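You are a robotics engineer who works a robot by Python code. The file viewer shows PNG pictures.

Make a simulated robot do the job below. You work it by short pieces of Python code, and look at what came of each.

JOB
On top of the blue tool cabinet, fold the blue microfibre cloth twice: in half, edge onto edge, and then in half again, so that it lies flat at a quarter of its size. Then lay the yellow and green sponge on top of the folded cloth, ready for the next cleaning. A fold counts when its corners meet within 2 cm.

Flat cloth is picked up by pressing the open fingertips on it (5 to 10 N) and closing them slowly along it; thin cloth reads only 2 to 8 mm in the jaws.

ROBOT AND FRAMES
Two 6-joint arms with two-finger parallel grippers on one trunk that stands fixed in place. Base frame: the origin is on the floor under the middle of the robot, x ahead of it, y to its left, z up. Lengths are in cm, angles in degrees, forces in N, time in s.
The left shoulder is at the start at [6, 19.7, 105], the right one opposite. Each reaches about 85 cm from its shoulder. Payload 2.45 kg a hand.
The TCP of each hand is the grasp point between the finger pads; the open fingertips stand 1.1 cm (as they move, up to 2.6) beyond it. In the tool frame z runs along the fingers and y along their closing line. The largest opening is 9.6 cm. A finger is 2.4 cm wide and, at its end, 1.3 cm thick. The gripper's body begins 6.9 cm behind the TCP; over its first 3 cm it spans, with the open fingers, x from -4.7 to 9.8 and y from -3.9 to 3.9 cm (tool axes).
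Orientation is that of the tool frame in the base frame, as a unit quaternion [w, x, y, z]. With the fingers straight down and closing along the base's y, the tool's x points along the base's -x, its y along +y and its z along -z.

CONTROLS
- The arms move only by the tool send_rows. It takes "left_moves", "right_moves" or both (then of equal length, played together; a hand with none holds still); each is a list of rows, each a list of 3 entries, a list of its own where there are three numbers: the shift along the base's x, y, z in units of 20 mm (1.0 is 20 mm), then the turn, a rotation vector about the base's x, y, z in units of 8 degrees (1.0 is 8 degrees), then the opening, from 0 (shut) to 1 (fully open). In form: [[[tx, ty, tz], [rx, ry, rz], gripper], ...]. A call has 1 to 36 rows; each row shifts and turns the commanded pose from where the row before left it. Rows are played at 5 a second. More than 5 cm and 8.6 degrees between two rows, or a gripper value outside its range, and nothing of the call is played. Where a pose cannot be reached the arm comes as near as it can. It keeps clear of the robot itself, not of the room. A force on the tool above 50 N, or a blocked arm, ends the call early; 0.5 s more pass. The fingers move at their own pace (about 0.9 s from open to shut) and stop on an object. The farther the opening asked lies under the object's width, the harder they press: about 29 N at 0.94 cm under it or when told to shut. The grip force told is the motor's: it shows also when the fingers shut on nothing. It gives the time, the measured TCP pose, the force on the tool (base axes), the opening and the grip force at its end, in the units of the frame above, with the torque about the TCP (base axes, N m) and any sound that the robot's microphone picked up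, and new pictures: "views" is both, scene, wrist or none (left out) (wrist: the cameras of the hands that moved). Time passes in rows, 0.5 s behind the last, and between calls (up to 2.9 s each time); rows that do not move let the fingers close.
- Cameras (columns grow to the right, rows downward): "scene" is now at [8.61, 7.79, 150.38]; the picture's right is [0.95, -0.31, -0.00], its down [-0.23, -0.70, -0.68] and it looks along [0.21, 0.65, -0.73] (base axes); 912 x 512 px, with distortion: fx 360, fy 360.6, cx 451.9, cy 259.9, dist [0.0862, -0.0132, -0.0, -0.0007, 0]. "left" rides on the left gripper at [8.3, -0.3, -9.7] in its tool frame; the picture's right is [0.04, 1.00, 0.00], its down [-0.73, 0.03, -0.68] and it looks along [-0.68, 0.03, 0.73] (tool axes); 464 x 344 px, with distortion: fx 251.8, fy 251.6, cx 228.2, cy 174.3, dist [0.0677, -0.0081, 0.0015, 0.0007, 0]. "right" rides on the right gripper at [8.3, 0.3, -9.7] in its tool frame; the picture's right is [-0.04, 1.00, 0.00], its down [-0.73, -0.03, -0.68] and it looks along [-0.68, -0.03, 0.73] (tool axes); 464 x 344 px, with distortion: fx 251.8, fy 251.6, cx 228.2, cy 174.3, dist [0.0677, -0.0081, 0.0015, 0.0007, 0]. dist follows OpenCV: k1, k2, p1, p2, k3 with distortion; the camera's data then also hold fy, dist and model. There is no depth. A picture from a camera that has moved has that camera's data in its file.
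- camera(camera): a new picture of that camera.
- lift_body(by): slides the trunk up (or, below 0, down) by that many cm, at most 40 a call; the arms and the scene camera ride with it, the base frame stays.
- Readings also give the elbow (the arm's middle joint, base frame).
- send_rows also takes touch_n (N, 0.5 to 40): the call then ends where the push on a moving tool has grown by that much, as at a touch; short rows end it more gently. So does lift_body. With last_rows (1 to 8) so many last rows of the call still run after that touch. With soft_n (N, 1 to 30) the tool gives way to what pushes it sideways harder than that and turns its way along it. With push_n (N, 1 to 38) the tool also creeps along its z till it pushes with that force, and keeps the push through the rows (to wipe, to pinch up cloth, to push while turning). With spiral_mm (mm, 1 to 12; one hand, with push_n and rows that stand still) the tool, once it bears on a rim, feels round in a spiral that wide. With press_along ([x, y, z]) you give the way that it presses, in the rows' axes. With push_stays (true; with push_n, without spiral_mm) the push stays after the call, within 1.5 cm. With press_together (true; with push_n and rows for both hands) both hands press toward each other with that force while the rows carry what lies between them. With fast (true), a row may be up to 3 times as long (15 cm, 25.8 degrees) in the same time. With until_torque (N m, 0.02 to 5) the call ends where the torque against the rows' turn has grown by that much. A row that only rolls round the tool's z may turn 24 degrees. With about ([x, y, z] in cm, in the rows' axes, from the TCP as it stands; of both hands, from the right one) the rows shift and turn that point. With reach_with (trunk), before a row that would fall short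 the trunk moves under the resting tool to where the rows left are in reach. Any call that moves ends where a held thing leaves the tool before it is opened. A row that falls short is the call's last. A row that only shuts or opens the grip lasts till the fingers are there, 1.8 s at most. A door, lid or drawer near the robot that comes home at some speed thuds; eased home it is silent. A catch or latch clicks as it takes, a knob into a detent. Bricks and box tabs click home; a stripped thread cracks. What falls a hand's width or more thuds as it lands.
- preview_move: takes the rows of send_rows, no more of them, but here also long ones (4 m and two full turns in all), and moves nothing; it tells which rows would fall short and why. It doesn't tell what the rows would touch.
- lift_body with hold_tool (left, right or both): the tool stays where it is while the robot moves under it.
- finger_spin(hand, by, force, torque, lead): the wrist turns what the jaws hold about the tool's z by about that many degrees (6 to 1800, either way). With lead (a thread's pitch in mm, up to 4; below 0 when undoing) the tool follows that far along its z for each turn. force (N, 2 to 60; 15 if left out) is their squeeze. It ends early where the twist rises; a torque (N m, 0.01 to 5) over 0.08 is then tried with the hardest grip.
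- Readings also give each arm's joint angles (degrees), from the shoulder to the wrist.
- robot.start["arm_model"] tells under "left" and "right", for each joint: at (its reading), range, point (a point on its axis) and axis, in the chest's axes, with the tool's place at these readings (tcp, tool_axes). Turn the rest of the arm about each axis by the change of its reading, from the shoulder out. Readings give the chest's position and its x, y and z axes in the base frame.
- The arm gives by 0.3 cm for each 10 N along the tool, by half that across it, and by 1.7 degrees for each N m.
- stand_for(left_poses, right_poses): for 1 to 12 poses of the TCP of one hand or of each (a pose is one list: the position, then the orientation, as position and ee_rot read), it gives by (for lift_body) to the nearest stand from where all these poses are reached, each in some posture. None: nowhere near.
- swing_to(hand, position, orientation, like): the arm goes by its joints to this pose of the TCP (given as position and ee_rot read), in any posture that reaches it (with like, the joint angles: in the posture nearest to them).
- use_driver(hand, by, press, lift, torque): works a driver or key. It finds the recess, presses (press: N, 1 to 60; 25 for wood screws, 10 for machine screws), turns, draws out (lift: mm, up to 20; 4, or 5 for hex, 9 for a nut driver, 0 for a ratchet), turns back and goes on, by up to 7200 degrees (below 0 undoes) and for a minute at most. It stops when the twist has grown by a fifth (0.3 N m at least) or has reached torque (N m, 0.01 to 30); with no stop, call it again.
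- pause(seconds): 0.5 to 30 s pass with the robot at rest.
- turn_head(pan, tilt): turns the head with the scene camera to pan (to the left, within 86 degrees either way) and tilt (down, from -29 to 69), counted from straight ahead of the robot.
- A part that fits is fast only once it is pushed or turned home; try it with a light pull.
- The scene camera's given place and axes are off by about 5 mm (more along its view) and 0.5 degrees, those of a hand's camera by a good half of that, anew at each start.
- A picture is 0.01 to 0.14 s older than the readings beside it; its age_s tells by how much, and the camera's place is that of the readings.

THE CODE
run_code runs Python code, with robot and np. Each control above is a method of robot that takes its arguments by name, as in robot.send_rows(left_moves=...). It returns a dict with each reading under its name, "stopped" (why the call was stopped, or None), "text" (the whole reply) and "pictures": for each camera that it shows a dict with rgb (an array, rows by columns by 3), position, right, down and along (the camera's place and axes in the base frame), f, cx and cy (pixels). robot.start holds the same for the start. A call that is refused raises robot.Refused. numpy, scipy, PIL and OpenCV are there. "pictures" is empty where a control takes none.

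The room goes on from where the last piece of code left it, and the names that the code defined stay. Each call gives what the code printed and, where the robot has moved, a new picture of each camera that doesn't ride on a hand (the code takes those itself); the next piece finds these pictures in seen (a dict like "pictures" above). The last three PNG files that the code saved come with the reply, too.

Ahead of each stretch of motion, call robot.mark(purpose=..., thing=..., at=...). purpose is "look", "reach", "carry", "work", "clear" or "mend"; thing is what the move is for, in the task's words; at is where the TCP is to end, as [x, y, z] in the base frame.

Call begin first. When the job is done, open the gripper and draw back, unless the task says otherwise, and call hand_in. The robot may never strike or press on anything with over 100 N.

Request:
begin()

```text
The code runs in /workdir/runs/start0.
t: 0.0
left_position: [37.36, 41.73, 124.2]
left_ee_rot: [0.001, 0.0, 1.0, -0.001]
left_force: [-0.6, 0.0, -0.6]
left_torque: [-0.03, -0.01, 0.0]
left_width: 9.57
left_grip_force: 0.0
left_joint angles: [11.6, 5.2, 0.0, 63.9, -20.4, 105.6, -18.0]
left_elbow: [12.5, 32.24, 135.54]
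right_position: [37.18, 0.59, 124.39]
right_ee_rot: [0.0, 0.0, 1.0, 0.0]
right_force: [0.5, 0.7, 0.7]
right_torque: [-0.01, -0.01, -0.01]
right_width: 9.59
right_grip_force: 0.0
right_joint angles: [-47.0, 24.3, 0.0, 66.1, -13.9, 104.1, 45.3]
right_elbow: [17.81, -18.07, 136.8]
trunk travel left (down, up): [-52.5, 6.5]
chest position: [0.06, 0.04, 104.76]
chest axes: [[1.0, 0.0004, -0.0004], [-0.0004, 1.0, 0.0], [0.0004, 0.0, 1.0]]
head pan, tilt: [71.9, 47.2]
at 0 s; pictures: scene
```

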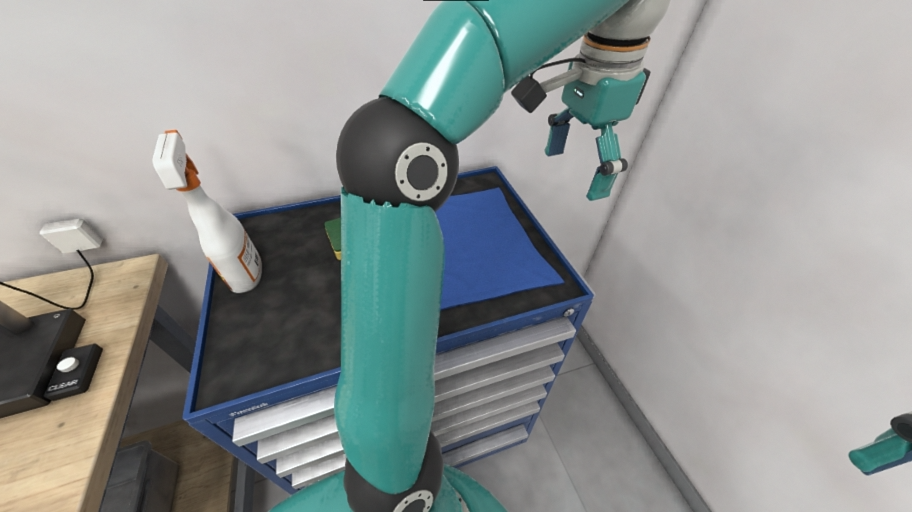

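```python
from PIL import Image
import cv2
print(robot.start.keys())
print(robot.start['arm_model'])
def save(p,name,s=2):
    im=Image.fromarray(p['rgb']); im=im.resize((int(im.width*s),int(im.height*s)),Image.LANCZOS); im.save(name)
P0={}
for c in ['scene','left','right']:
    r=robot.camera(camera=c); p=r['pictures'][c]; P0[c]=p
    print(c,{k:v for k,v in p.items() if k!='rgb'})
    save(p,c+'.png',2)
```

```text
dict_keys(['stopped', 'text', 't', 'left_position', 'left_ee_rot', 'left_force', 'left_torque', 'left_width', 'left_grip_force', 'left_joint angles', 'left_elbow', 'right_position', 'right_ee_rot', 'right_force', 'right_torque', 'right_width', 'right_grip_force', 'right_joint angles', 'right_elbow', 'trunk travel left (down, up)', 'chest position', 'chest axes', 'head pan, tilt', 'pictures', 'arm_model'])
{'left': {'at': [11.57, 5.25, 0.0, 63.93, -20.4, 105.6, -18.0], 'range': [[-129.0, 129.0], [-84.0, 118.0], [0.0, 0.0], [2.0, 147.0], [-164.0, 164.0], [-115.0, 115.0], [-172.0, 172.0]], 'point': [[5.96, 14.29, -14.7], [5.96, 19.72, 0.15], [6.85, 23.32, 9.48], [12.4, 32.28, 30.72], [19.52, 35.9, 36.38], [37.28, 41.67, 41.62], [37.29, 41.67, 34.62]], 'axis': [[-0.0004, 0.3429, 0.9394], [-0.2003, 0.9203, -0.336], [0.0, 0.0, 0.0], [-0.2003, 0.9203, -0.336], [-0.9156, -0.2979, -0.2701], [-0.3093, 0.951, -0.0004], [-0.0012, 0.0, 1.0]], 'slides': [False, False, False, False, False, False, False], 'tcp': [37.31, 41.67, 19.46], 'tool_axes': [[-1.0, -0.0003, -0.0012], [-0.0003, 1.0, 0.0], [0.0012, 0.0, -1.0]]}, 'right': {'at': [-47.03, 24.34, 0.0, 66.13, -13.93, 104.07, 45.34], 'range': [[-129.0, 129.0], [-84.0, 118.0], [0.0, 0.0], [2.0, 147.0], [-164.0, 164.0], [-115.0, 115.0], [-172.0, 172.0]], 'point': [[5.96, -14.3, -14.7], [5.96, -19.72, 0.15], [8.77, -20.02, 9.79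], [17.55, -17.98, 31.71], [23.79, -12.88, 37.27], [37.0, 0.51, 42.0], [37.01, 0.51, 35.0]], 'axis': [[0.0004, 0.3429, -0.9394], [-0.7318, 0.6403, 0.2334], [0.0, 0.0, 0.0], [-0.7318, 0.6403, 0.2334], [0.6815, 0.6901, 0.2436], [-0.7115, 0.7027, -0.0001], [0.0004, 0.0002, -1.0]], 'slides': [False, False, False, False, False, False, False], 'tcp': [37.01, 0.51, 19.84], 'tool_axes': [[-1.0, -0.0004, -0.0004], [-0.0004, 1.0, 0.0002], [0.0004, 0.0002, -1.0]]}}
scene {'position': array([  8.61,   7.79, 150.38]), 'right': array([ 9.506e-01, -3.104e-01, -4.000e-04]), 'down': array([-0.2279, -0.6973, -0.6796]), 'along': array([ 0.2106,  0.6461, -0.7336]), 'f': 360.0, 'cx': 451.9, 'cy': 259.9, 'fy': 360.6, 'dist': array([ 0.0862, -0.0132, -0.    , -0.0007,  0.    ]), 'model': 'radial', 'age_s': 0.052}
left {'position': array([ 29.15,  41.47, 133.87]), 'right': array([-4.050e-02,  9.992e-01, -2.000e-04]), 'down': array([0.7325, 0.0299, 0.68  ]), 'along': array([ 0.6795,  0.0274, -0.7331]), 'f': 251.8, 'cx': 228.2, 'cy': 174.3, 'fy': 251.6, 'dist': array([ 0.0677, -0.0081,  0.0015,  0.0007,  0.    ]), 'model': 'radial', 'age_s': 0.05}
right {'position': array([ 28.96,   0.78, 134.33]), 'right': array([ 3.870e-02,  9.992e-01, -3.000e-04]), 'down': array([ 0.7341, -0.0283,  0.6784]), 'along': array([ 0.6779, -0.0265, -0.7347]), 'f': 251.8, 'cx': 228.2, 'cy': 174.3, 'fy': 251.6, 'dist': array([ 0.0677, -0.0081,  0.0015,  0.0007,  0.    ]), 'model': 'radial', 'age_s': 0.027}
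at 0 s; pictures: scene.png, left.png, right.png
```

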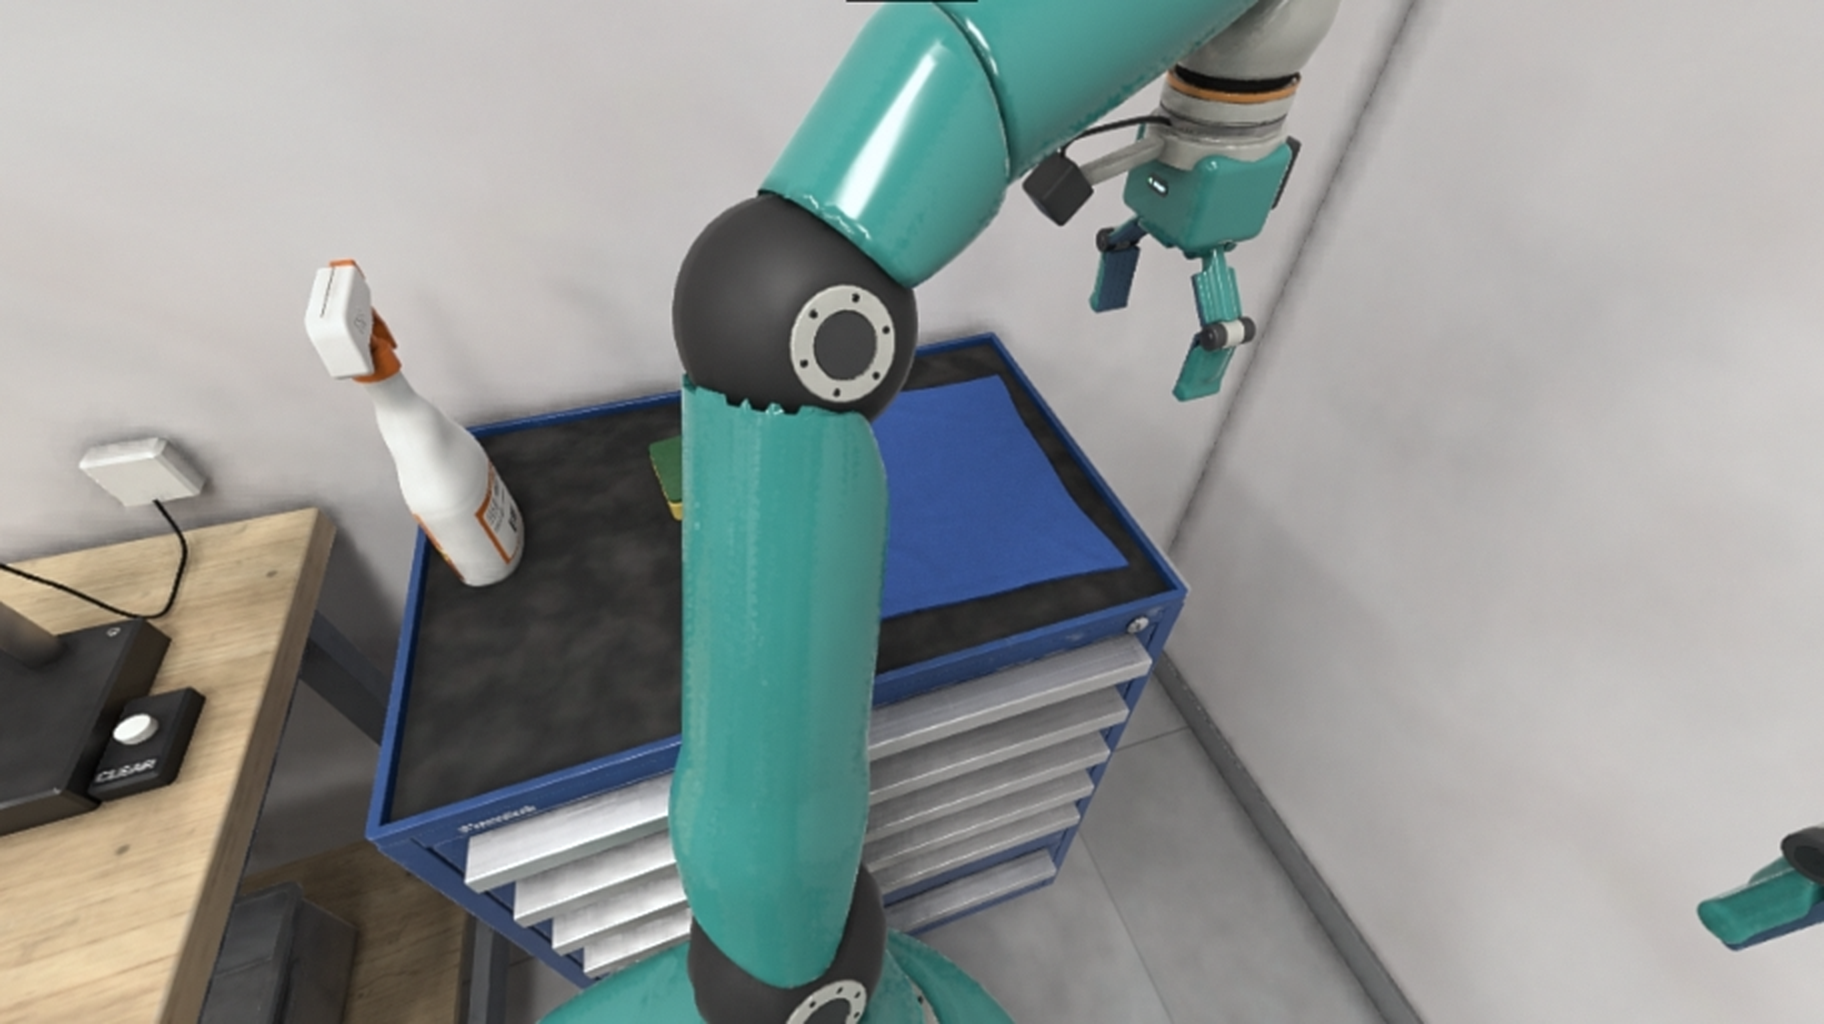

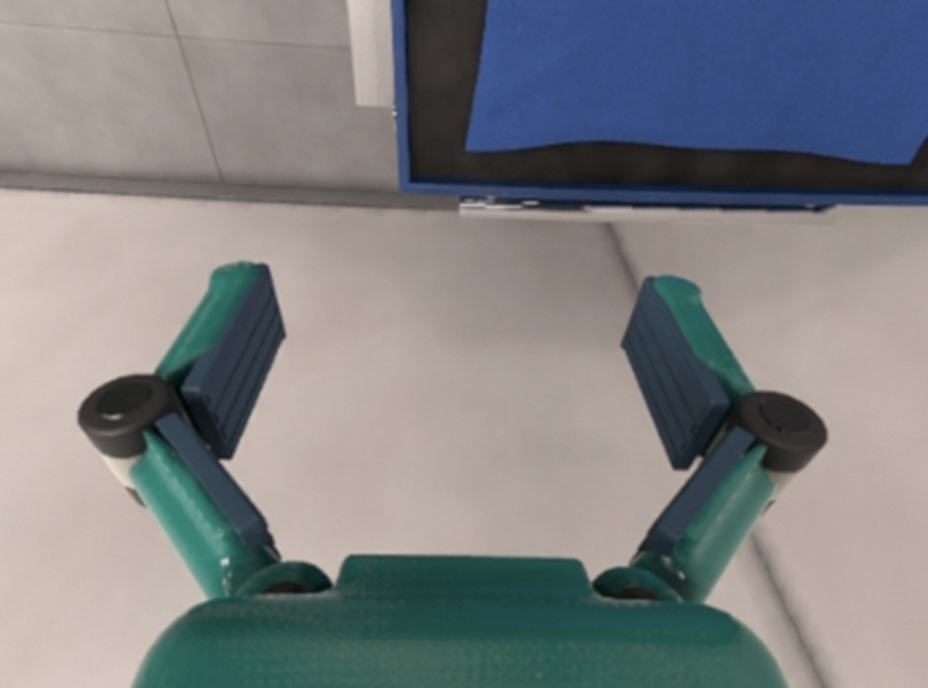

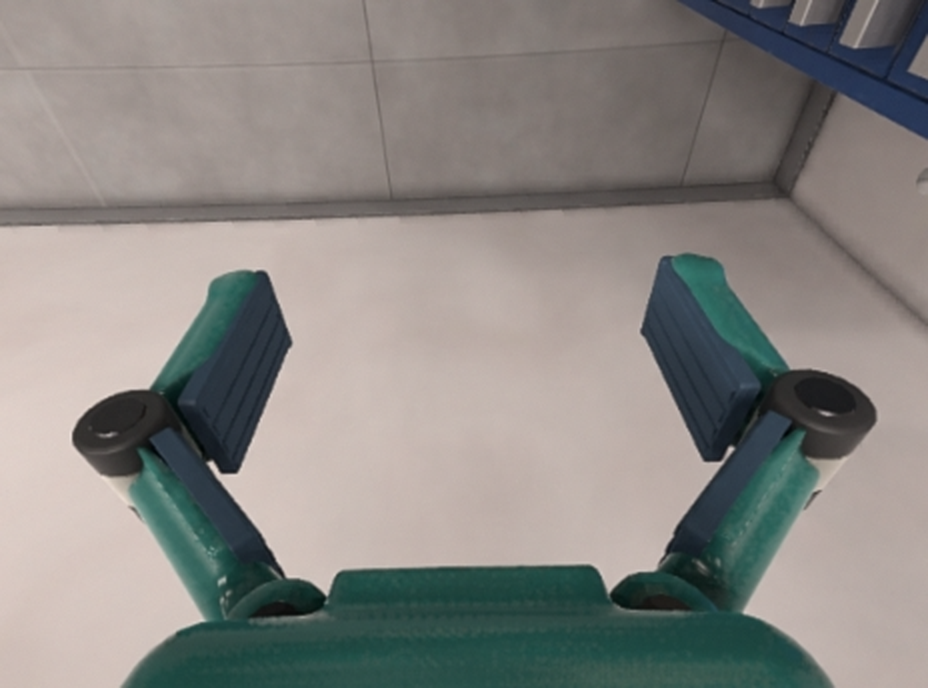

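```python
def ray(p,u,v):
    K=np.array([[p['f'],0,p['cx']],[0,p.get('fy',p['f']),p['cy']],[0,0,1]])
    n=cv2.undistortPoints(np.array([[[u,v]]],float),K,np.array(p['dist'],float))[0,0]
    d=n[0]*np.array(p['right'])+n[1]*np.array(p['down'])+np.array(p['along'])
    return np.array(p['position'],float),d/np.linalg.norm(d)
def onz(p,u,v,z):
    o,d=ray(p,u,v); return o+d*(z-o[2])/d[2]
def tri(*obs):
    A=np.zeros((3,3));b=np.zeros(3);rs=[]
    for p,u,v in obs:
        o,d=ray(p,u,v);M=np.eye(3)-np.outer(d,d);A+=M;b+=M@o;rs.append((o,M))
    x=np.linalg.solve(A,b)
    return x,[np.linalg.norm(M@(x-o)) for o,M in rs]
def proj(p,X):
    X=np.atleast_2d(np.array(X,float))-p['position']
    c=np.stack([X@p['right'],X@p['down'],X@p['along']],1)
    K=np.array([[p['f'],0,p['cx']],[0,p.get('fy',p['f']),p['cy']],[0,0,1]])
    return cv2.projectPoints(c,np.zeros(3),np.zeros(3),K,np.array(p['dist'],float))[0][:,0]
h=lambda a:(a+0.5)/2-0.5
np.set_printoptions(precision=2,suppress=True)
S,L=P0['scene'],P0['left']
for n,a,b in [('A',(1128,565),(466,151)),('B',(999,376),(910,163)),('cab',(1187,592),(401,191))]:
    print(n,tri((S,h(a[0]),h(a[1])),(L,h(b[0]),h(b[1]))))
def crop(p,box,name,s=6):
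    im=Image.fromarray(p['rgb']).crop(box); im.resize((im.width*s,im.height*s),Image.BICUBIC).save(name)
crop(S,(300,150,620,340),'c1.png',5)
```

```text
A (array([43.21, 42.91, 96.6 ]), [np.float64(0.5918931163218105), np.float64(0.5918931163218152)])
B (array([44.5 , 77.08, 94.41]), [np.float64(0.4298430862235125), np.float64(0.42984308622351175)])
cab (array([46.15, 38.08, 97.34]), [np.float64(0.5509168951024318), np.float64(0.5509168951024206)])
at 0 s; pictures: c1.png
```

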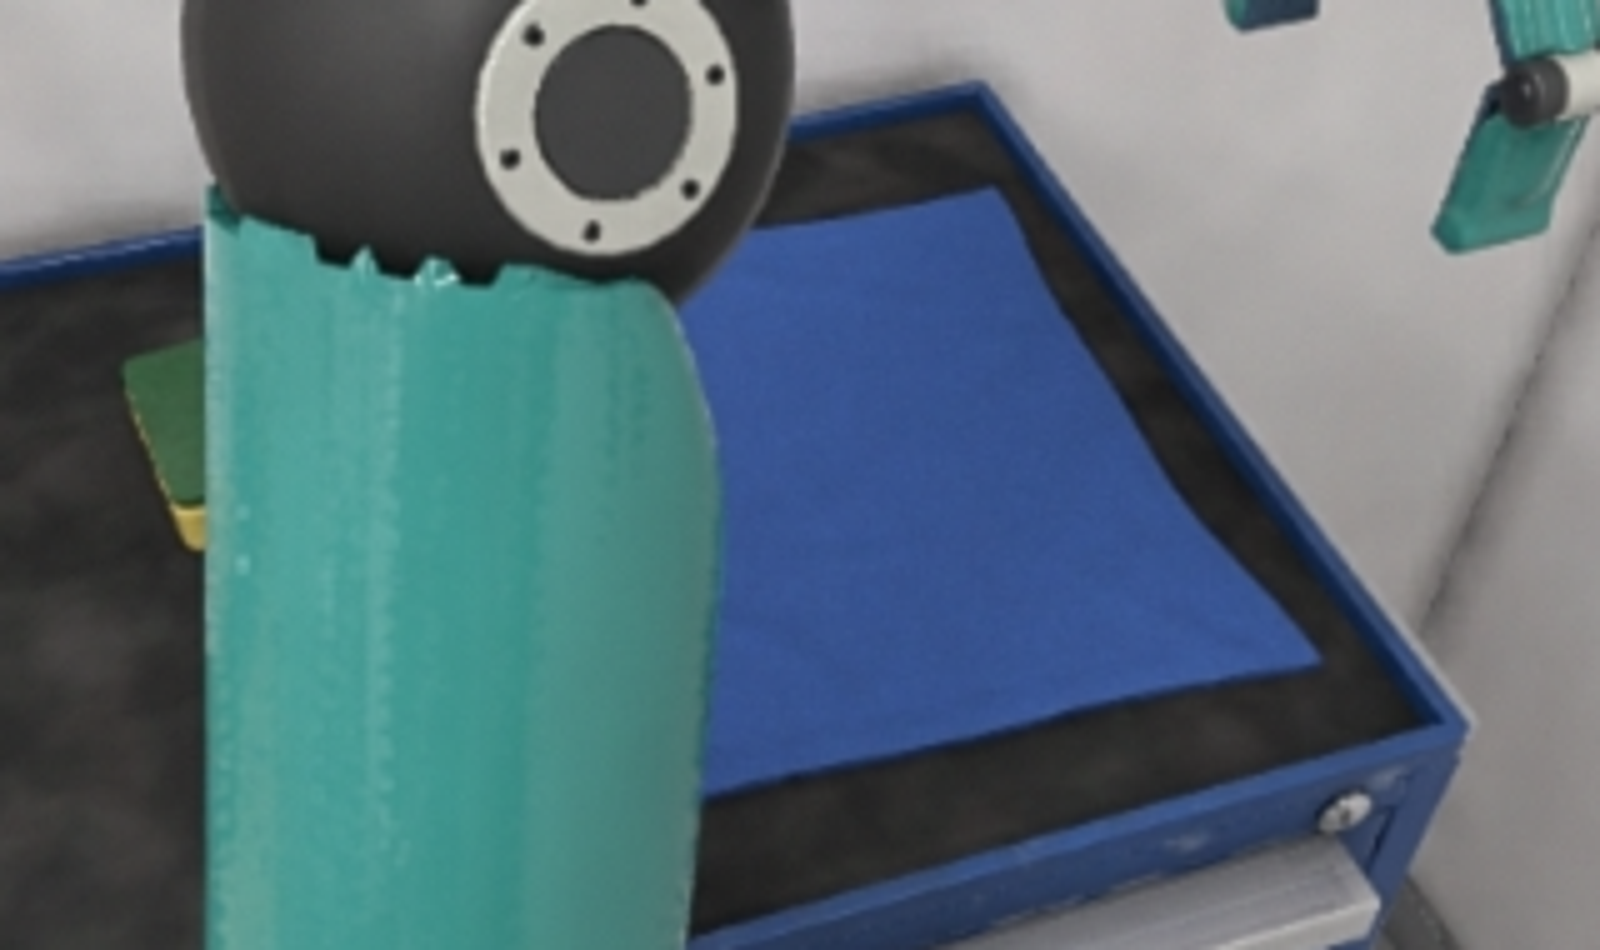

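```python
def topview(p,z,x0=-30,x1=60,y0=25,y1=95,s=12,grid=5):
    xs=np.arange(x0,x1,1/s); ys=np.arange(y1,y0,-1/s)
    X,Y=np.meshgrid(xs,ys)
    Pn=np.stack([X.ravel(),Y.ravel(),np.full(X.size,z)],1)-p['position']
    c=np.stack([Pn@p['right'],Pn@p['down'],Pn@p['along']],1)
    a=c[:,0]/c[:,2];b=c[:,1]/c[:,2];r2=a*a+b*b
    k1,k2,p1,p2,k3=p['dist']
    f=1+k1*r2+k2*r2**2
    u=p['f']*(a*f+2*p1*a*b+p2*(r2+2*a*a))+p['cx']; v=p.get('fy',p['f'])*(b*f+p1*(r2+2*b*b)+2*p2*a*b)+p['cy']
    bad=(c[:,2]<=0)|(r2>3.5); u[bad]=-9;v[bad]=-9
    im=cv2.remap(p['rgb'],u.reshape(X.shape).astype('f4'),v.reshape(X.shape).astype('f4'),cv2.INTER_CUBIC)
    im=np.ascontiguousarray(im)
    if grid:
        ov=im.copy()
        for x in range(int(np.ceil(x0/grid)*grid),x1,grid):
            cv2.line(ov,(int((x-x0)*s),0),(int((x-x0)*s),im.shape[0]),(255,255,255),1)
        for y in range(int(np.ceil(y0/grid)*grid),y1,grid):
            cv2.line(ov,(0,int((y1-y)*s)),(im.shape[1],int((y1-y)*s)),(255,255,255),1)
        im=cv2.addWeighted(ov,0.25,im,0.75,0)
        for x in range(int(np.ceil(x0/grid)*grid),x1,grid):
            cv2.putText(im,str(x),(int((x-x0)*s)+2,12),0,0.45,(255,255,0),1)
        for y in range(int(np.ceil(y0/grid)*grid),y1,grid):
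            cv2.putText(im,str(y),(2,int((y1-y)*s)-2),0,0.45,(255,255,0),1)
    return im
Image.fromarray(topview(S,96,s=14)).save('t1.png')
Image.fromarray(topview(L,96,s=14)).save('t2.png')
```

```text
at 0 s; pictures: t1.png, t2.png
```

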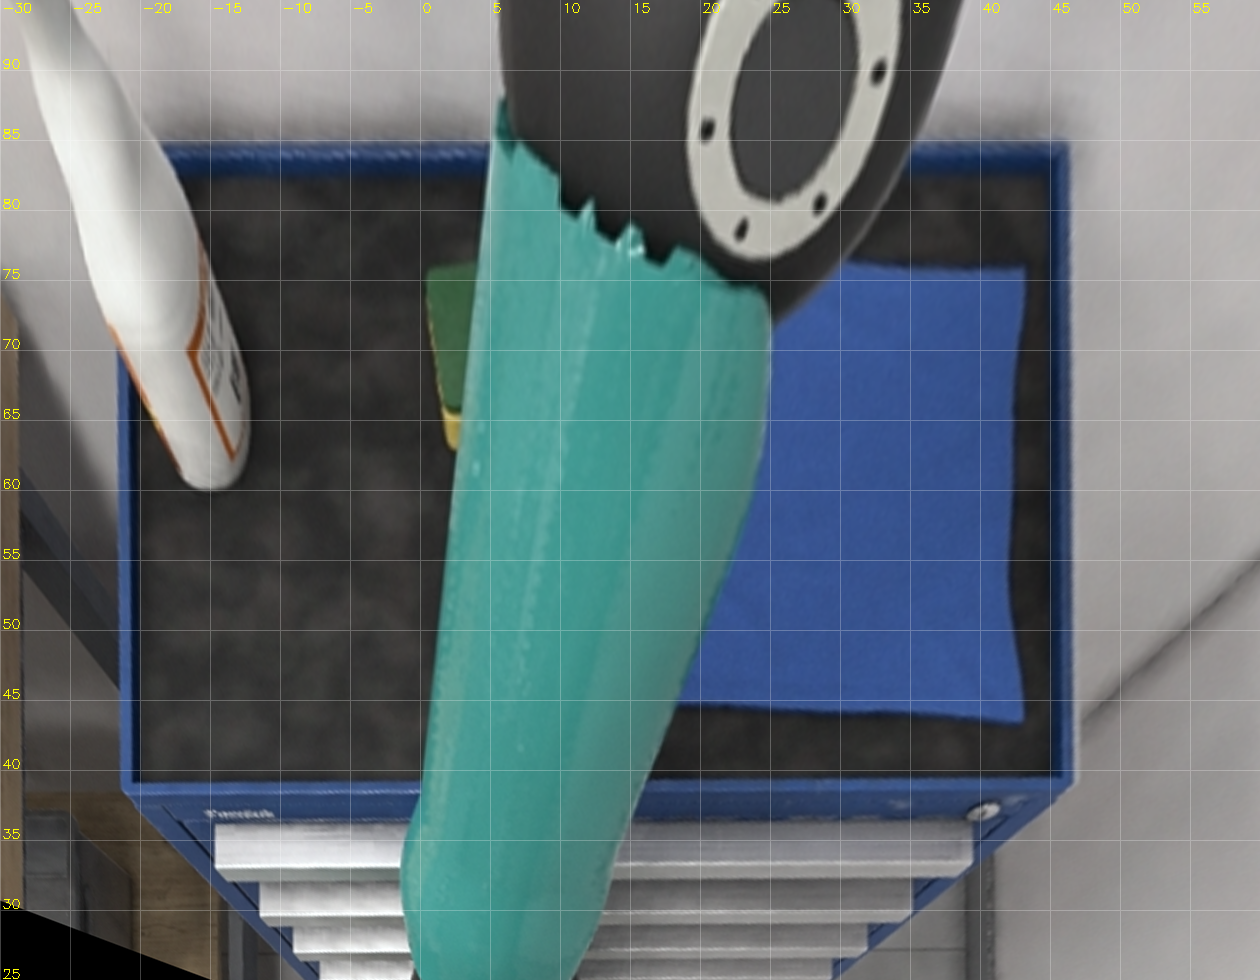

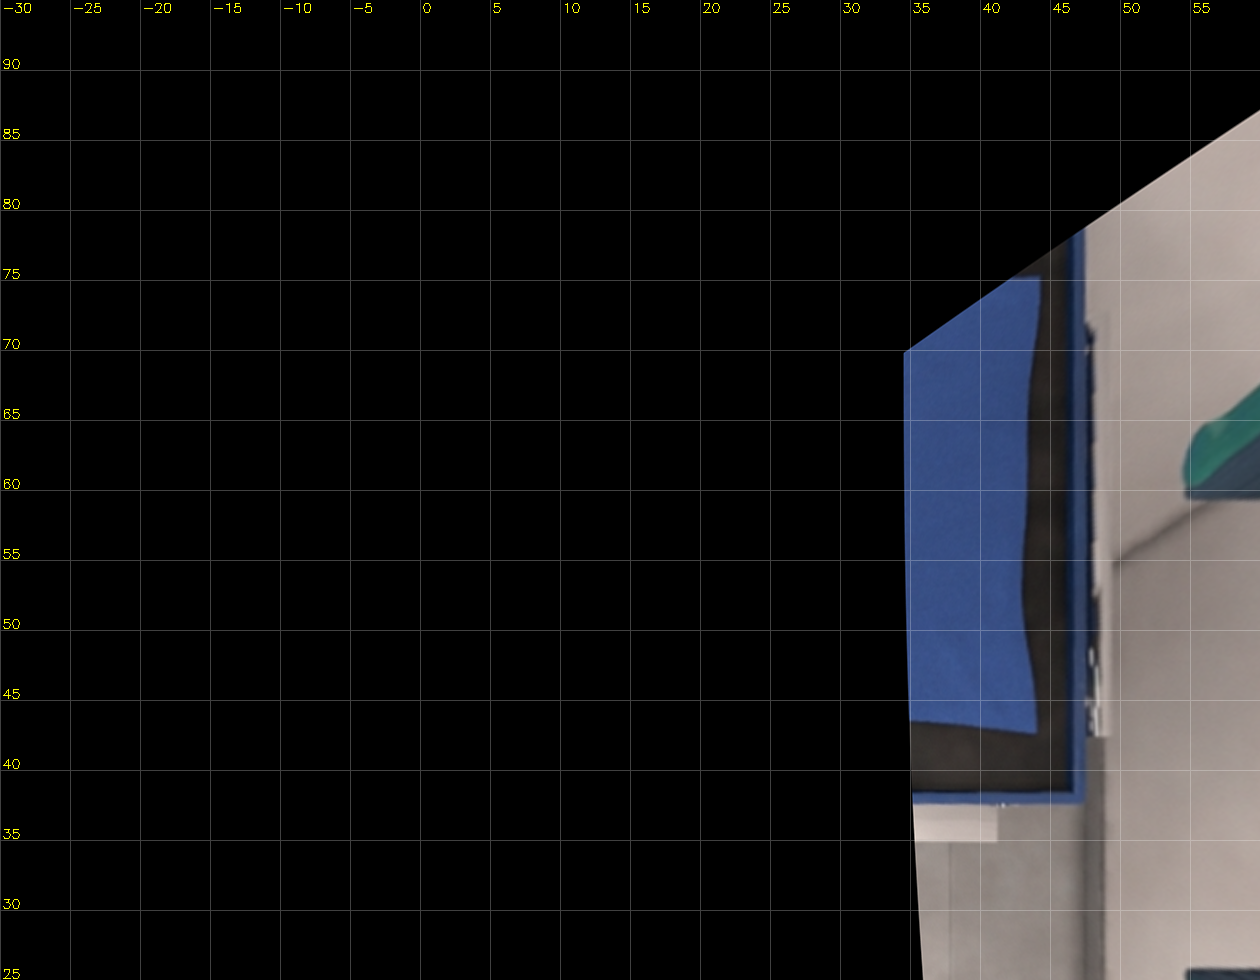

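```python
from scipy.spatial.transform import Rotation as R
from scipy.optimize import least_squares
AM=robot.start['arm_model']
def fk(hand,q,chest=np.array([0.06,0.04,104.76])):
    m=AM[hand]; Rr=np.eye(3); t=np.zeros(3); pts=[]
    for i in range(7):
        p=np.array(m['point'][i]); a=np.array(m['axis'][i])
        pts.append(Rr@p+t+chest)
        if np.linalg.norm(a)<.5: continue
        Ri=R.from_rotvec(a/np.linalg.norm(a)*np.radians(q[i]-m['at'][i])).as_matrix()
        t=t+Rr@(p-Ri@p); Rr=Rr@Ri
    return Rr@np.array(m['tcp'])+t+chest, Rr@np.array(m['tool_axes']).T, pts
def ik(hand,pos,Rm,q0=None,chest=np.array([0.06,0.04,104.76])):
    m=AM[hand]; q0=np.array(m['at'] if q0 is None else q0,float); idx=[0,1,3,4,5,6]
    lo=np.array([m['range'][i][0] for i in idx]);hi=np.array([m['range'][i][1] for i in idx])
    def f(x):
        q=np.zeros(7);q[idx]=x;p,Rr,_=fk(hand,q,chest)
        return np.r_[p-pos,20*R.from_matrix(Rr@Rm.T).as_rotvec()]
    s=least_squares(f,np.clip(q0[idx],lo+.1,hi-.1),bounds=(lo,hi))
    q=np.zeros(7);q[idx]=s.x
    return q,np.linalg.norm(s.fun)
R0=np.diag([-1.,1,-1])
def ori(yaw=0,tx=0,ty=0,z2=0):
    # yaw about z, then tilt about base x (+: fingers point to +y), then about base y (+: fingers point to -x), then z again
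    return (R.from_euler('z',z2,degrees=True)*R.from_euler('y',ty,degrees=True)*R.from_euler('x',tx,degrees=True)*R.from_euler('z',yaw,degrees=True)).as_matrix()@R0
def quat(Rm):
    x,y,z,w=R.from_matrix(Rm).as_quat(); return [float(w),float(x),float(y),float(z)]
def mat(q): return R.from_quat([q[1],q[2],q[3],q[0]]).as_matrix()
print(ori(-90,45))
for hand,ys,tl in [('right',46,(30,40,45,50)),('left',73,(0,15,25,35))]:
  for t in tl:
    for x in (41,27,13):
        q,e=ik(hand,np.array([x,ys,98.]),ori(-90,t),q0=[-70,40,0,40,0,60,140] if hand=='right' else [50,40,0,40,0,80,-140])
        print(hand,t,x,q.round(0),round(e,2),fk(hand,q)[2][3].round(0),fk(hand,q)[2][5].round(0))
Rr=P0['right']
print('wall base',onz(Rr,h(400),h(215),0),onz(Rr,h(785),h(192),0))
```

```text
[[-0.    1.    0.  ]
 [ 0.71  0.    0.71]
 [ 0.71  0.   -0.71]]
right 30 41 [-58.  91.   0.  13.   6.  63. 146.] 2.46 [ 24.   8. 111.] [ 39.  32. 116.]
right 30 27 [-69.  75.   0.  47.   5.  49. 156.] 0.0 [ 18.   8. 120.] [ 27.  35. 117.]
right 30 13 [-83.  68.   0.  64.   2.  38. 171.] 0.0 [ 10.   7. 125.] [ 13.  35. 117.]
right 40 41 [-56.  92.   0.  13.  13.  58. 141.] 0.42 [ 25.   8. 110.] [ 41.  31. 115.]
right 40 27 [-68.  69.   0.  64.  15.  29. 146.] 0.0 [ 18.   6. 123.] [ 27.  32. 115.]
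right 40 13 [-82.  64.   0.  78.   8.  19. 165.] 0.0 [ 10.   6. 127.] [ 13.  32. 115.]
right 45 41 [-55.  84.   0.  31.  20.  46. 134.] 0.0 [ 25.   6. 114.] [ 41.  30. 114.]
right 45 27 [-67.  67.   0.  70.  26.  22. 134.] 0.0 [ 18.   5. 124.] [ 27.  30. 114.]
right 45 13 [-82.  62.   0.  83.  19.  11. 154.] 0.0 [ 10.   5. 127.] [ 13.  30. 114.]
right 50 41 [-54.  80.   0.  42.  30.  36. 123.] 0.0 [ 26.   5. 116.] [ 41.  29. 112.]
right 50 27 [-67.  66.   0.  75.  48.  16. 113.] 0.0 [ 19.   4. 125.] [ 27.  29. 112.]
right 50 13 [-82.  61.   0.  88.  75.   4.  98.] 0.0 [ 10.   5. 128.] [ 13.  29. 112.]
left 0 41 [  52.   54.    0.   13.  -12.   92. -145.] 2.1 [ 24.  47. 113.] [ 39.  70. 120.]
left 0 27 [  65.   34.    0.   50.   -9.   78. -154.] 0.0 [ 15.  47. 123.] [ 27.  73. 120.]
left 0 13 [  81.   24.    0.   66.   -3.   70. -171.] 0.0 [  9.  45. 127.] [ 13.  73. 120.]
left 15 41 [  49.   42.    0.   40.  -24.   72. -136.] 0.0 [ 23.  45. 119.] [ 41.  67. 119.]
left 15 27 [  62.   23.    0.   74.  -20.   53. -145.] 0.0 [ 14.  43. 128.] [ 27.  67. 119.]
left 15 13 [  80.   14.    0.   86.   -8.   45. -166.] 0.0 [  8.  41. 131.] [ 13.  67. 119.]
left 25 41 [  46.   35.    0.   58.  -36.   57. -124.] 0.0 [ 21.  43. 123.] [ 41.  64. 118.]
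left 25 27 [  60.   18.    0.   86.  -33.   40. -132.] 0.0 [ 13.  42. 130.] [ 27.  64. 118.]
left 25 13 [  79.   10.    0.   98.  -16.   29. -159.] 0.0 [  8.  39. 132.] [ 13.  64. 118.]
left 35 41 [  44.   31.    0.   71.  -53.   47. -108.] 0.0 [ 21.  42. 125.] [ 41.  60. 116.]
left 35 27 [  58.   15.    0.   96.  -56.   31. -108.] 0.0 [ 12.  40. 131.] [ 27.  60. 116.]
left 35 13 [  78.    7.    0.  107.  -40.   15. -134.] 0.0 [  7.  38. 133.] [ 13.  60. 116.]
wall base [ 99.26 -18.52   0.  ] [97.44 88.31  0.  ]
at 0 s; pictures: none, as the robot has not moved
```

```python
def rows_between(p0,R_0,p1,R_1,g,n=None,step=3.0,rstep=7.5):
    d=np.array(p1,float)-np.array(p0,float); rv=R.from_matrix(R_1@R_0.T).as_rotvec(degrees=True)
    if n is None: n=max(1,int(np.ceil(max(np.linalg.norm(d)/step,np.linalg.norm(rv)/rstep))))
    return [[(d/n/2).tolist(),(rv/n/8).tolist(),g] for _ in range(n)]
st=robot.start
pL,RL=np.array(st['left_position']),mat(st['left_ee_rot']); pR,RR=np.array(st['right_position']),mat(st['right_ee_rot'])
for t in (45,55):
    a=rows_between(pL,RL,[41,73,108],ori(-90,20),1,14)+rows_between([41,73,108],ori(-90,20),[41,73,98],ori(-90,20),1,3)+rows_between([41,73,98],ori(-90,20),[27,73,108],ori(-90,20),1,5)+rows_between([27,73,108],ori(-90,20),[12,73,98],ori(-90,20),1,8)
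    b=rows_between(pR,RR,[41,46,108],ori(-90,t),1,14)+rows_between([41,46,108],ori(-90,t),[41,46,98],ori(-90,t),1,3)+rows_between([41,46,98],ori(-90,t),[27,46,108],ori(-90,t),1,5)+rows_between([27,46,108],ori(-90,t),[12,46,98],ori(-90,t),1,8)
    r=robot.preview_move(left_moves=a,right_moves=b); print(t,r['text'])
```

```text
45 right hand would fall short: row 4, 5, 6, 7, 8, 9, 10, 11, 12, 13, 14, 25, 26, 27, 28, 29, 30 (row 4: the arm would meet the robot's body; short by 2.7 cm and 6.0 degrees; no clear posture reaches the last pose from here; with reach_with the robot looks for a place from which the rows are in reach)
55 right hand would fall short: row 4, 5, 6, 7, 8, 9, 10, 11, 12, 13, 14, 25, 26, 27, 28, 29, 30 (row 4: the arm would meet the robot's body; short by 1.5 cm and 3.0 degrees; no clear posture reaches the last pose from here; with reach_with the robot looks for a place from which the rows are in reach)
at 0 s; pictures: scene
```

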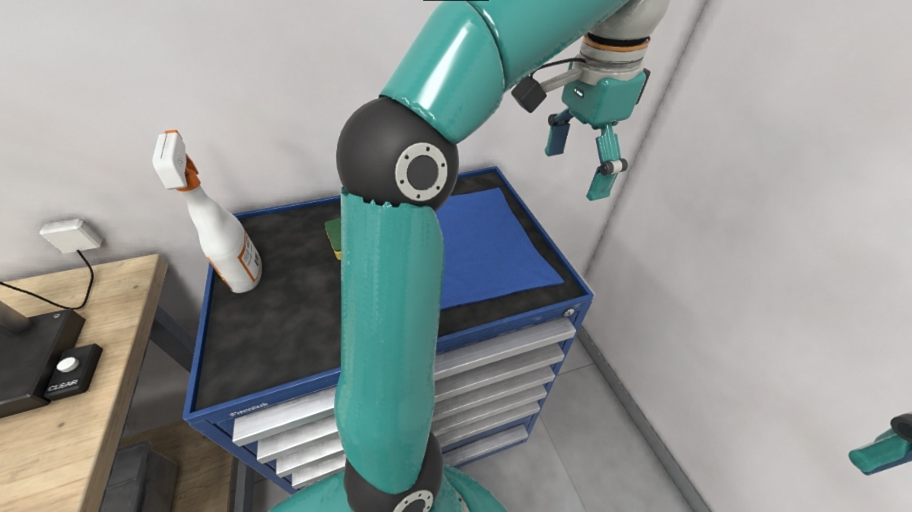

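```python
for x in (41,27,20,13):
    out=[]
    for t,z2 in ((45,0),(60,0),(45,30),(60,30),(45,60),(60,60),(30,0),(30,60)):
        try:
            r=robot.stand_for(right_poses=[[x,46,98]+quat(ori(-90,t,0,z2))])
            out.append((t,z2,r.get('by',r['text'])))
        except robot.Refused as e: out.append((t,z2,str(e)))
    print(x,out)
print(r)
```

```text
41 [(45, 0, None), (60, 0, None), (45, 30, None), (60, 30, None), (45, 60, None), (60, 60, None), (30, 0, None), (30, 60, None)]
27 [(45, 0, None), (60, 0, None), (45, 30, None), (60, 30, None), (45, 60, None), (60, 60, None), (30, 0, None), (30, 60, None)]
20 [(45, 0, None), (60, 0, None), (45, 30, None), (60, 30, None), (45, 60, None), (60, 60, None), (30, 0, None), (30, 60, None)]
13 [(45, 0, None), (60, 0, None), (45, 30, None), (60, 30, None), (45, 60, None), (60, 60, None), (30, 0, None), (30, 60, None)]
{'stopped': None, 'text': 'by: None', 'by': None, 'pictures': {}}
at 0 s; pictures: scene
```

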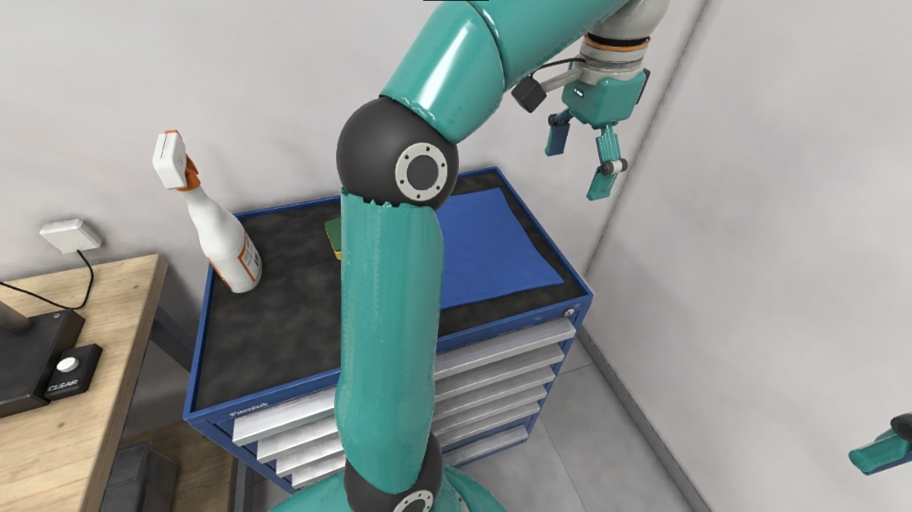

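```python
z=[[0,0,0],[0,0,0],1]
for x in (41,27,20,13):
  for t,z2 in ((45,0),(60,0),(45,45),(60,45),(70,70)):
    a=rows_between(pL,RL,[x,73,103],ori(-90,20),1,10)+[z]*14
    b=[z]*4+rows_between(pR,RR,[40,25,108],ori(-90,t,0,-20),1,10)+rows_between([40,25,108],ori(-90,t,0,-20),[x,45,98],ori(-90,t,0,z2),1,10)
    r=robot.preview_move(left_moves=a,right_moves=b); print(x,t,z2,r['text'][:330])
```

```text
41 45 0 right hand would fall short: row 15, 16, 17, 18, 19, 20, 21, 22, 23, 24 (row 15: the arm would meet the robot's body; short by 2.0 cm and 2.0 degrees; no clear posture reaches the last pose from here; with reach_with the robot looks for a place from which the rows are in reach)
41 60 0 right hand would fall short: row 16, 17, 18, 19, 20, 21, 22, 23, 24 (row 16: the arm would meet the robot's body; short by 2.5 cm and 2.0 degrees; no clear posture reaches the last pose from here; with reach_with the robot looks for a place from which the rows are in reach)
41 45 45 right hand would fall short: row 15, 16, 17, 18, 19, 20, 21, 22, 23, 24 (row 15: the arm would meet the robot's body; short by 2.0 cm and 6.0 degrees; no clear posture reaches the last pose from here; with reach_with the robot looks for a place from which the rows are in reach)
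41 60 45 right hand would fall short: row 16, 17, 18, 19, 20, 21, 22, 23, 24 (row 16: the arm would meet the robot's body; short by 2.0 cm and 6.0 degrees; no clear posture reaches the last pose from here; with reach_with the robot looks for a place from which the rows are in reach)
41 70 70 right hand would fall short: row 17, 18, 19, 20, 21, 22, 23, 24 (row 17: the arm would meet the robot's body; short by 1.3 cm and 5.0 degrees; no clear posture reaches the last pose from here; with reach_with the robot looks for a place from which the rows are in reach)
27 45 0 right hand would fall short: row 15, 16, 17, 18, 19, 20, 21, 22, 23, 24 (row 15: the arm would meet the robot's body; short by 2.3 cm and 2.0 degrees; no clear posture reaches the last pose from here; with reach_with the robot looks for a place from which the rows are in reach)
27 60 0 right hand would fall short: row 16, 17, 18, 19, 20, 21, 22, 23, 24 (row 16: the arm would meet the robot's body; short by 2.7 cm and 2.0 degrees; no clear posture reaches the last pose from here; with reach_with the robot looks for a place from which the rows are in reach)
27 45 45 right hand would fall short: row 15, 16, 17, 18, 19, 20, 21, 22, 23, 24 (row 15: the arm would meet the robot's body; short by 2.3 cm and 6.0 degrees; no clear posture reaches the last pose from here; with reach_with the robot looks for a place from which the rows are in reach)
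27 60 45 right hand would fall short: row 16, 17, 18, 19, 20, 21, 22, 23, 24 (row 16: the arm would meet the robot's body; short by 2.3 cm and 6.0 degrees; no clear posture reaches the last pose from here; with reach_with the robot looks for a place from which the rows are in reach)
27 70 70 right hand would fall short: row 16, 17, 18, 19, 20, 21, 22, 23, 24 (row 16: the arm would meet the robot's body; short by 0.7 cm and 3.0 degrees; no clear posture reaches the last pose from here; with reach_with the robot looks for a place from which the rows are in reach)
20 45 0 right hand would fall short: row 15, 16, 17, 18, 19, 20, 21, 22, 23, 24 (row 15: the arm would meet the robot's body; short by 2.7 cm and 2.0 degrees; no clear posture reaches the last pose from here; with reach_with the robot looks for a place from which the rows are in reach)
20 60 0 right hand would fall short: row 16, 17, 18, 19, 20, 21, 22, 23, 24 (row 16: the arm would meet the robot's body; short by 3.0 cm and 2.0 degrees; no clear posture reaches the last pose from here; with reach_with the robot looks for a place from which the rows are in reach)
20 45 45 right hand would fall short: row 15, 16, 17, 18, 19, 20, 21, 22, 23, 24 (row 15: the arm would meet the robot's body; short by 2.7 cm and 6.0 degrees; no clear posture reaches the last pose from here; with reach_with the robot looks for a place from which the rows are in reach)
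20 60 45 right hand would fall short: row 16, 17, 18, 19, 20, 21, 22, 23, 24 (row 16: the arm would meet the robot's body; short by 2.6 cm and 6.0 degrees; no clear posture reaches the last pose from here; with reach_with the robot looks for a place from which the rows are in reach)
20 70 70 right hand would fall short: row 16, 17, 18, 19, 20, 21, 22, 23, 24 (row 16: the arm would meet the robot's body; short by 1.6 cm and 5.0 degrees; no clear posture reaches the last pose from here; with reach_with the robot looks for a place from which the rows are in reach)
13 45 0 right hand would fall short: row 15, 16, 17, 18, 19, 20, 21, 22, 23, 24 (row 15: the arm would meet the robot's body; short by 3.2 cm and 2.0 degrees; no clear posture reaches the last pose from here; with reach_with the robot looks for a place from which the rows are in reach)
13 60 0 right hand would fall short: row 16, 17, 18, 19, 20, 21, 22, 23, 24 (row 16: the arm would meet the robot's body; short by 3.4 cm and 2.0 degrees; no clear posture reaches the last pose from here; with reach_with the robot looks for a place from which the rows are in reach)
13 45 45 right hand would fall short: row 15, 16, 17, 18, 19, 20, 21, 22, 23, 24 (row 15: the arm would meet the robot's body; short by 3.0 cm and 6.0 degrees; no clear posture reaches the last pose from here; with reach_with the robot looks for a place from which the rows are in reach)
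13 60 45 right hand would fall short: row 16, 17, 18, 19, 20, 21, 22, 23, 24 (row 16: the arm would meet the robot's body; short by 2.9 cm and 5.0 degrees; no clear posture reaches the last pose from here; with reach_with the robot looks for a place from which the rows are in reach)
13 70 70 right hand would fall short: row 16, 17, 18, 19, 20, 21, 22, 23, 24 (row 16: the arm would meet the robot's body; short by 2.6 cm and 6.0 degrees; no clear posture reaches the last pose from here; with reach_with the robot looks for a place from which the rows are in reach)
at 0 s; pictures: scene
```

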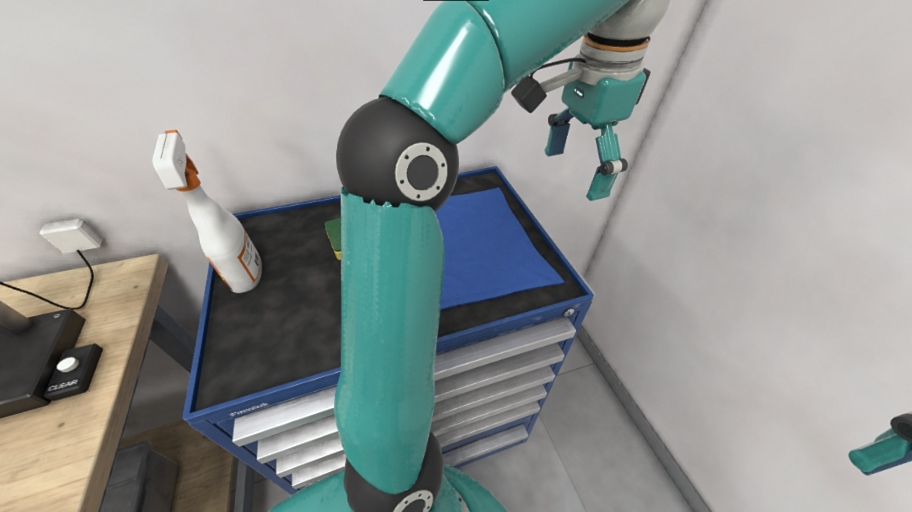

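```python
import time,os,shutil,importlib.util
print(os.cpu_count(), shutil.which('gcc'), shutil.which('cc'), importlib.util.find_spec('numba') is not None)
ims=[robot.camera(camera='left')['pictures']['left']['rgb'].astype(float) for _ in range(6)]
m=np.mean(ims,0)[0:110,200:464]
m=np.clip((m-20)*1.8,0,255).astype('u1')
Image.fromarray(m).resize((264*6,110*6),Image.BICUBIC).save('c1.png')
```

```text
2 None None False
at 0 s; pictures: c1.png
```

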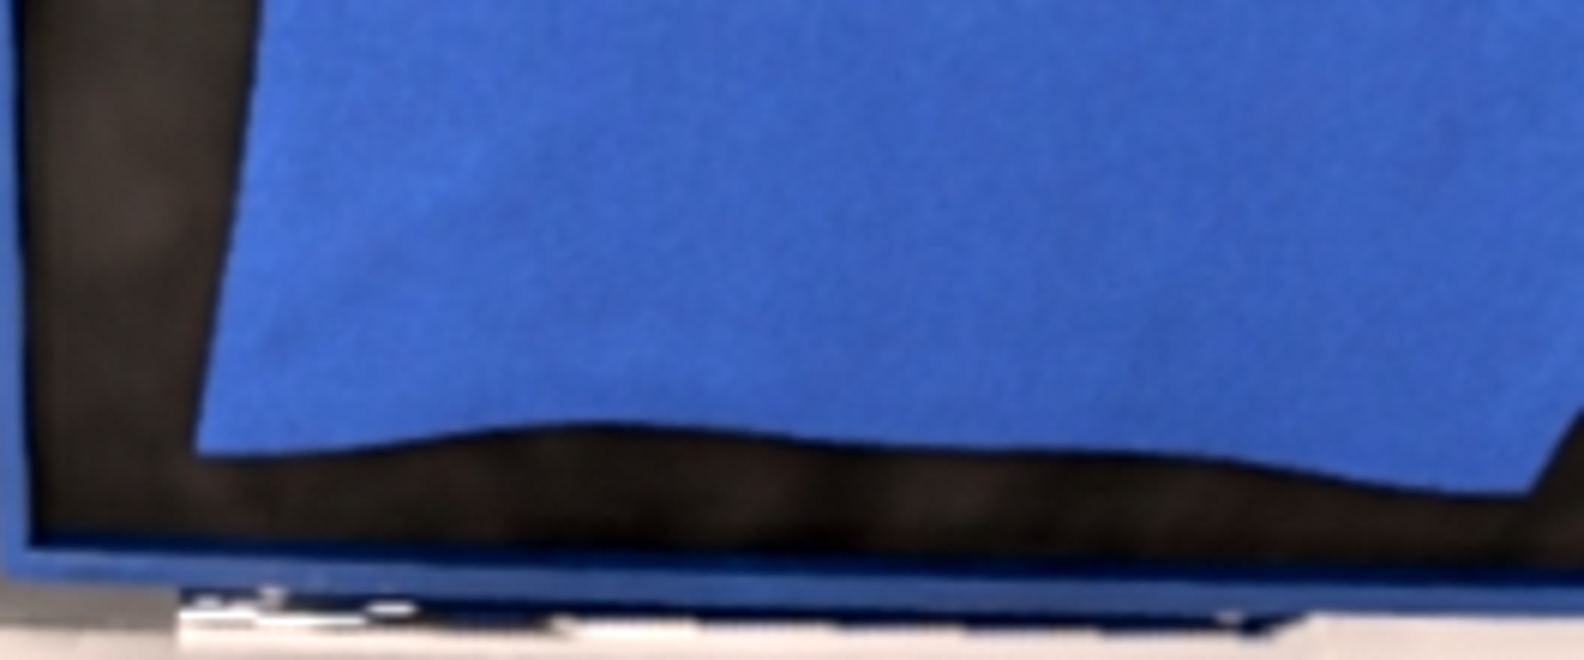

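```python
import scipy.sparse as sp
class Cloth:
    def __init__(s,W=31.,Lh=31.,hh=1.94,c=1.5,shear=1.0,mu=0.8):
        s.nx=int(round(W/hh))+1; s.ny=int(round(Lh/hh))+1; nx,ny=s.nx,s.ny
        X,Y=np.meshgrid(np.linspace(-W/2,W/2,nx),np.linspace(-Lh/2,Lh/2,ny),indexing='ij')
        s.x=np.stack([X.ravel(),Y.ravel(),0*X.ravel()],1); s.x0=s.x.copy(); s.v=0*s.x; n=len(s.x)
        I=np.arange(n).reshape(nx,ny); s.I=I
        e=[np.stack([I[:-1].ravel(),I[1:].ravel()],1),np.stack([I[:,:-1].ravel(),I[:,1:].ravel()],1),np.stack([I[:-1,:-1].ravel(),I[1:,1:].ravel()],1),np.stack([I[1:,:-1].ravel(),I[:-1,1:].ravel()],1)]
        K=(1500/hh)**2
        s.k=np.concatenate([np.full(len(e[0]),K),np.full(len(e[1]),K),np.full(len(e[2]),K*shear*.5),np.full(len(e[3]),K*shear*.5*(shear<.5))])
        e=np.concatenate(e); m=len(e)
        s.D=sp.csr_matrix((np.r_[np.ones(m),-np.ones(m)],(np.r_[np.arange(m),np.arange(m)],np.r_[e[:,1],e[:,0]])),shape=(m,n)); s.DT=s.D.T.tocsr()
        s.l0=np.linalg.norm(s.D@s.x,axis=1)
        d2=lambda k:sp.diags([1.,-2,1],[0,1,2],shape=(k-2,k)); d1=lambda k:sp.diags([-1.,1],[0,1],shape=(k-1,k))
        A=sp.kron(d2(nx),sp.eye(ny));B=sp.kron(sp.eye(nx),d2(ny));C=sp.kron(d1(nx),d1(ny))
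        s.Q=((A.T@A+B.T@B+2*C.T@C)*981*c**3/hh**4).tocsr(); s.mu=mu; s.dt=hh/1500*.45; s.hh=hh
    def run(s,T,idx=None,fn=None):
        n=int(T/s.dt);dt=s.dt
        for i in range(n):
            d=s.D@s.x; l=np.sqrt((d*d).sum(1))
            a=-(s.DT@(d*(s.k*(1-s.l0/l))[:,None]))-s.Q@s.x; a[:,2]-=981
            v=(s.v+a*dt)*(1-6*dt)
            pen=np.maximum(0,-(s.x[:,2]/dt+v[:,2])); v[:,2]+=pen
            vt=np.sqrt(v[:,0]**2+v[:,1]**2)+1e-9; v[:,:2]*=np.maximum(0,1-s.mu*pen/vt)[:,None]
            if idx is not None:
                if i%10==0: tgt=fn(min(1,(i+10)/n)); vg=(tgt-s.x[idx])/(10*dt)
                v[idx]=vg
            s.v=v; s.x=s.x+v*dt
def draw(cl,size=300,lim=22):
    im=np.full((size+size//2,size,3),40,'u1'); I=cl.I; x=cl.x; sc=size/2/lim
    q=np.stack([I[:-1,:-1].ravel(),I[1:,:-1].ravel(),I[1:,1:].ravel(),I[:-1,1:].ravel()],1)
    nrm=np.cross(x[q[:,2]]-x[q[:,0]],x[q[:,3]]-x[q[:,1]]); nrm/=np.linalg.norm(nrm,axis=1)[:,None]
    for k in np.argsort(x[q,2].mean(1)+1e-3*cl.x0[q,1].mean(1)):
        p=np.stack([size/2+x[q[k],0]*sc,size/2-x[q[k],1]*sc],1).astype('i4'); b=.5+.5*abs(nrm[k,2])
        cv2.fillConvexPoly(im,p,tuple(int(b*t) for t in ((80,120,255) if nrm[k,2]>0 else (255,170,80)))); cv2.polylines(im,[p],True,(0,0,0),1)
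    for i in range(cl.nx):
        p=np.stack([size/2+x[I[i],1]*sc,size*1.5-10-x[I[i],2]*sc],1).astype('i4'); cv2.polylines(im,[p],False,(255,255,255) if i in(0,cl.nx-1) else (110,110,110),1)
    return im
def fold(cl,gx,H,T=3.,over=0.,a0=90,a1=120,snap=(.35,.6,.8,1.0),zend=1.0):
    # hold the +y edge at gx; edge strip's direction goes 0 -> a0 -> a1 degrees
    Lh=cl.x0[:,1].max()
    idx=np.where((abs(cl.x0[:,0]-gx)<=cl.hh*1.01)&(cl.x0[:,1]>Lh-cl.hh*1.1))[0]
    base=np.array([gx,Lh-cl.hh,0]); loc=cl.x0[idx]-base
    def pose(u):
        y=base[1]+(-2*base[1]-over)*(1-np.cos(np.pi*u))/2; zz=H*np.sin(np.pi*u)+zend*u
        a=a0*min(1,u*6)+(a1-a0)*u
        return loc@R.from_euler('x',a,degrees=True).as_matrix().T+[gx,y,zz]
    out=[];u0=0
    for u1 in snap:
        cl.run(T*(u1-u0),idx,lambda t:pose(u0+(u1-u0)*t)); out.append(draw(cl)); u0=u1
    cl.run(.8); out.append(draw(cl)); return out
t0=time.time(); rowsI=[]
for c,shear in ((1.0,1),(1.7,1),(1.0,.003),(1.7,.003)):
    cl=Cloth(c=c,shear=shear); rowsI.append(np.hstack(fold(cl,0,10)))
    print(c,shear,cl.x[cl.I[0,-1]]-cl.x[cl.I[0,0]],cl.x[cl.I[-1,-1]]-cl.x[cl.I[-1,0]],time.time()-t0)
Image.fromarray(np.vstack(rowsI)).save('sim.png')
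```

```text
1.0 1 [14.31 13.49  0.  ] [-0.08 -0.02  0.  ] 2.175330877304077
1.7 1 [14.92 11.66  0.  ] [-1.54 -1.29  0.  ] 4.066615581512451
1.0 0.003 [10.05 11.88  0.  ] [-10.05  11.88   0.  ] 6.113286972045898
1.7 0.003 [13.2  13.56 -0.  ] [-13.2   13.56   0.  ] 8.035983800888062
at 0 s; pictures: sim.png
```

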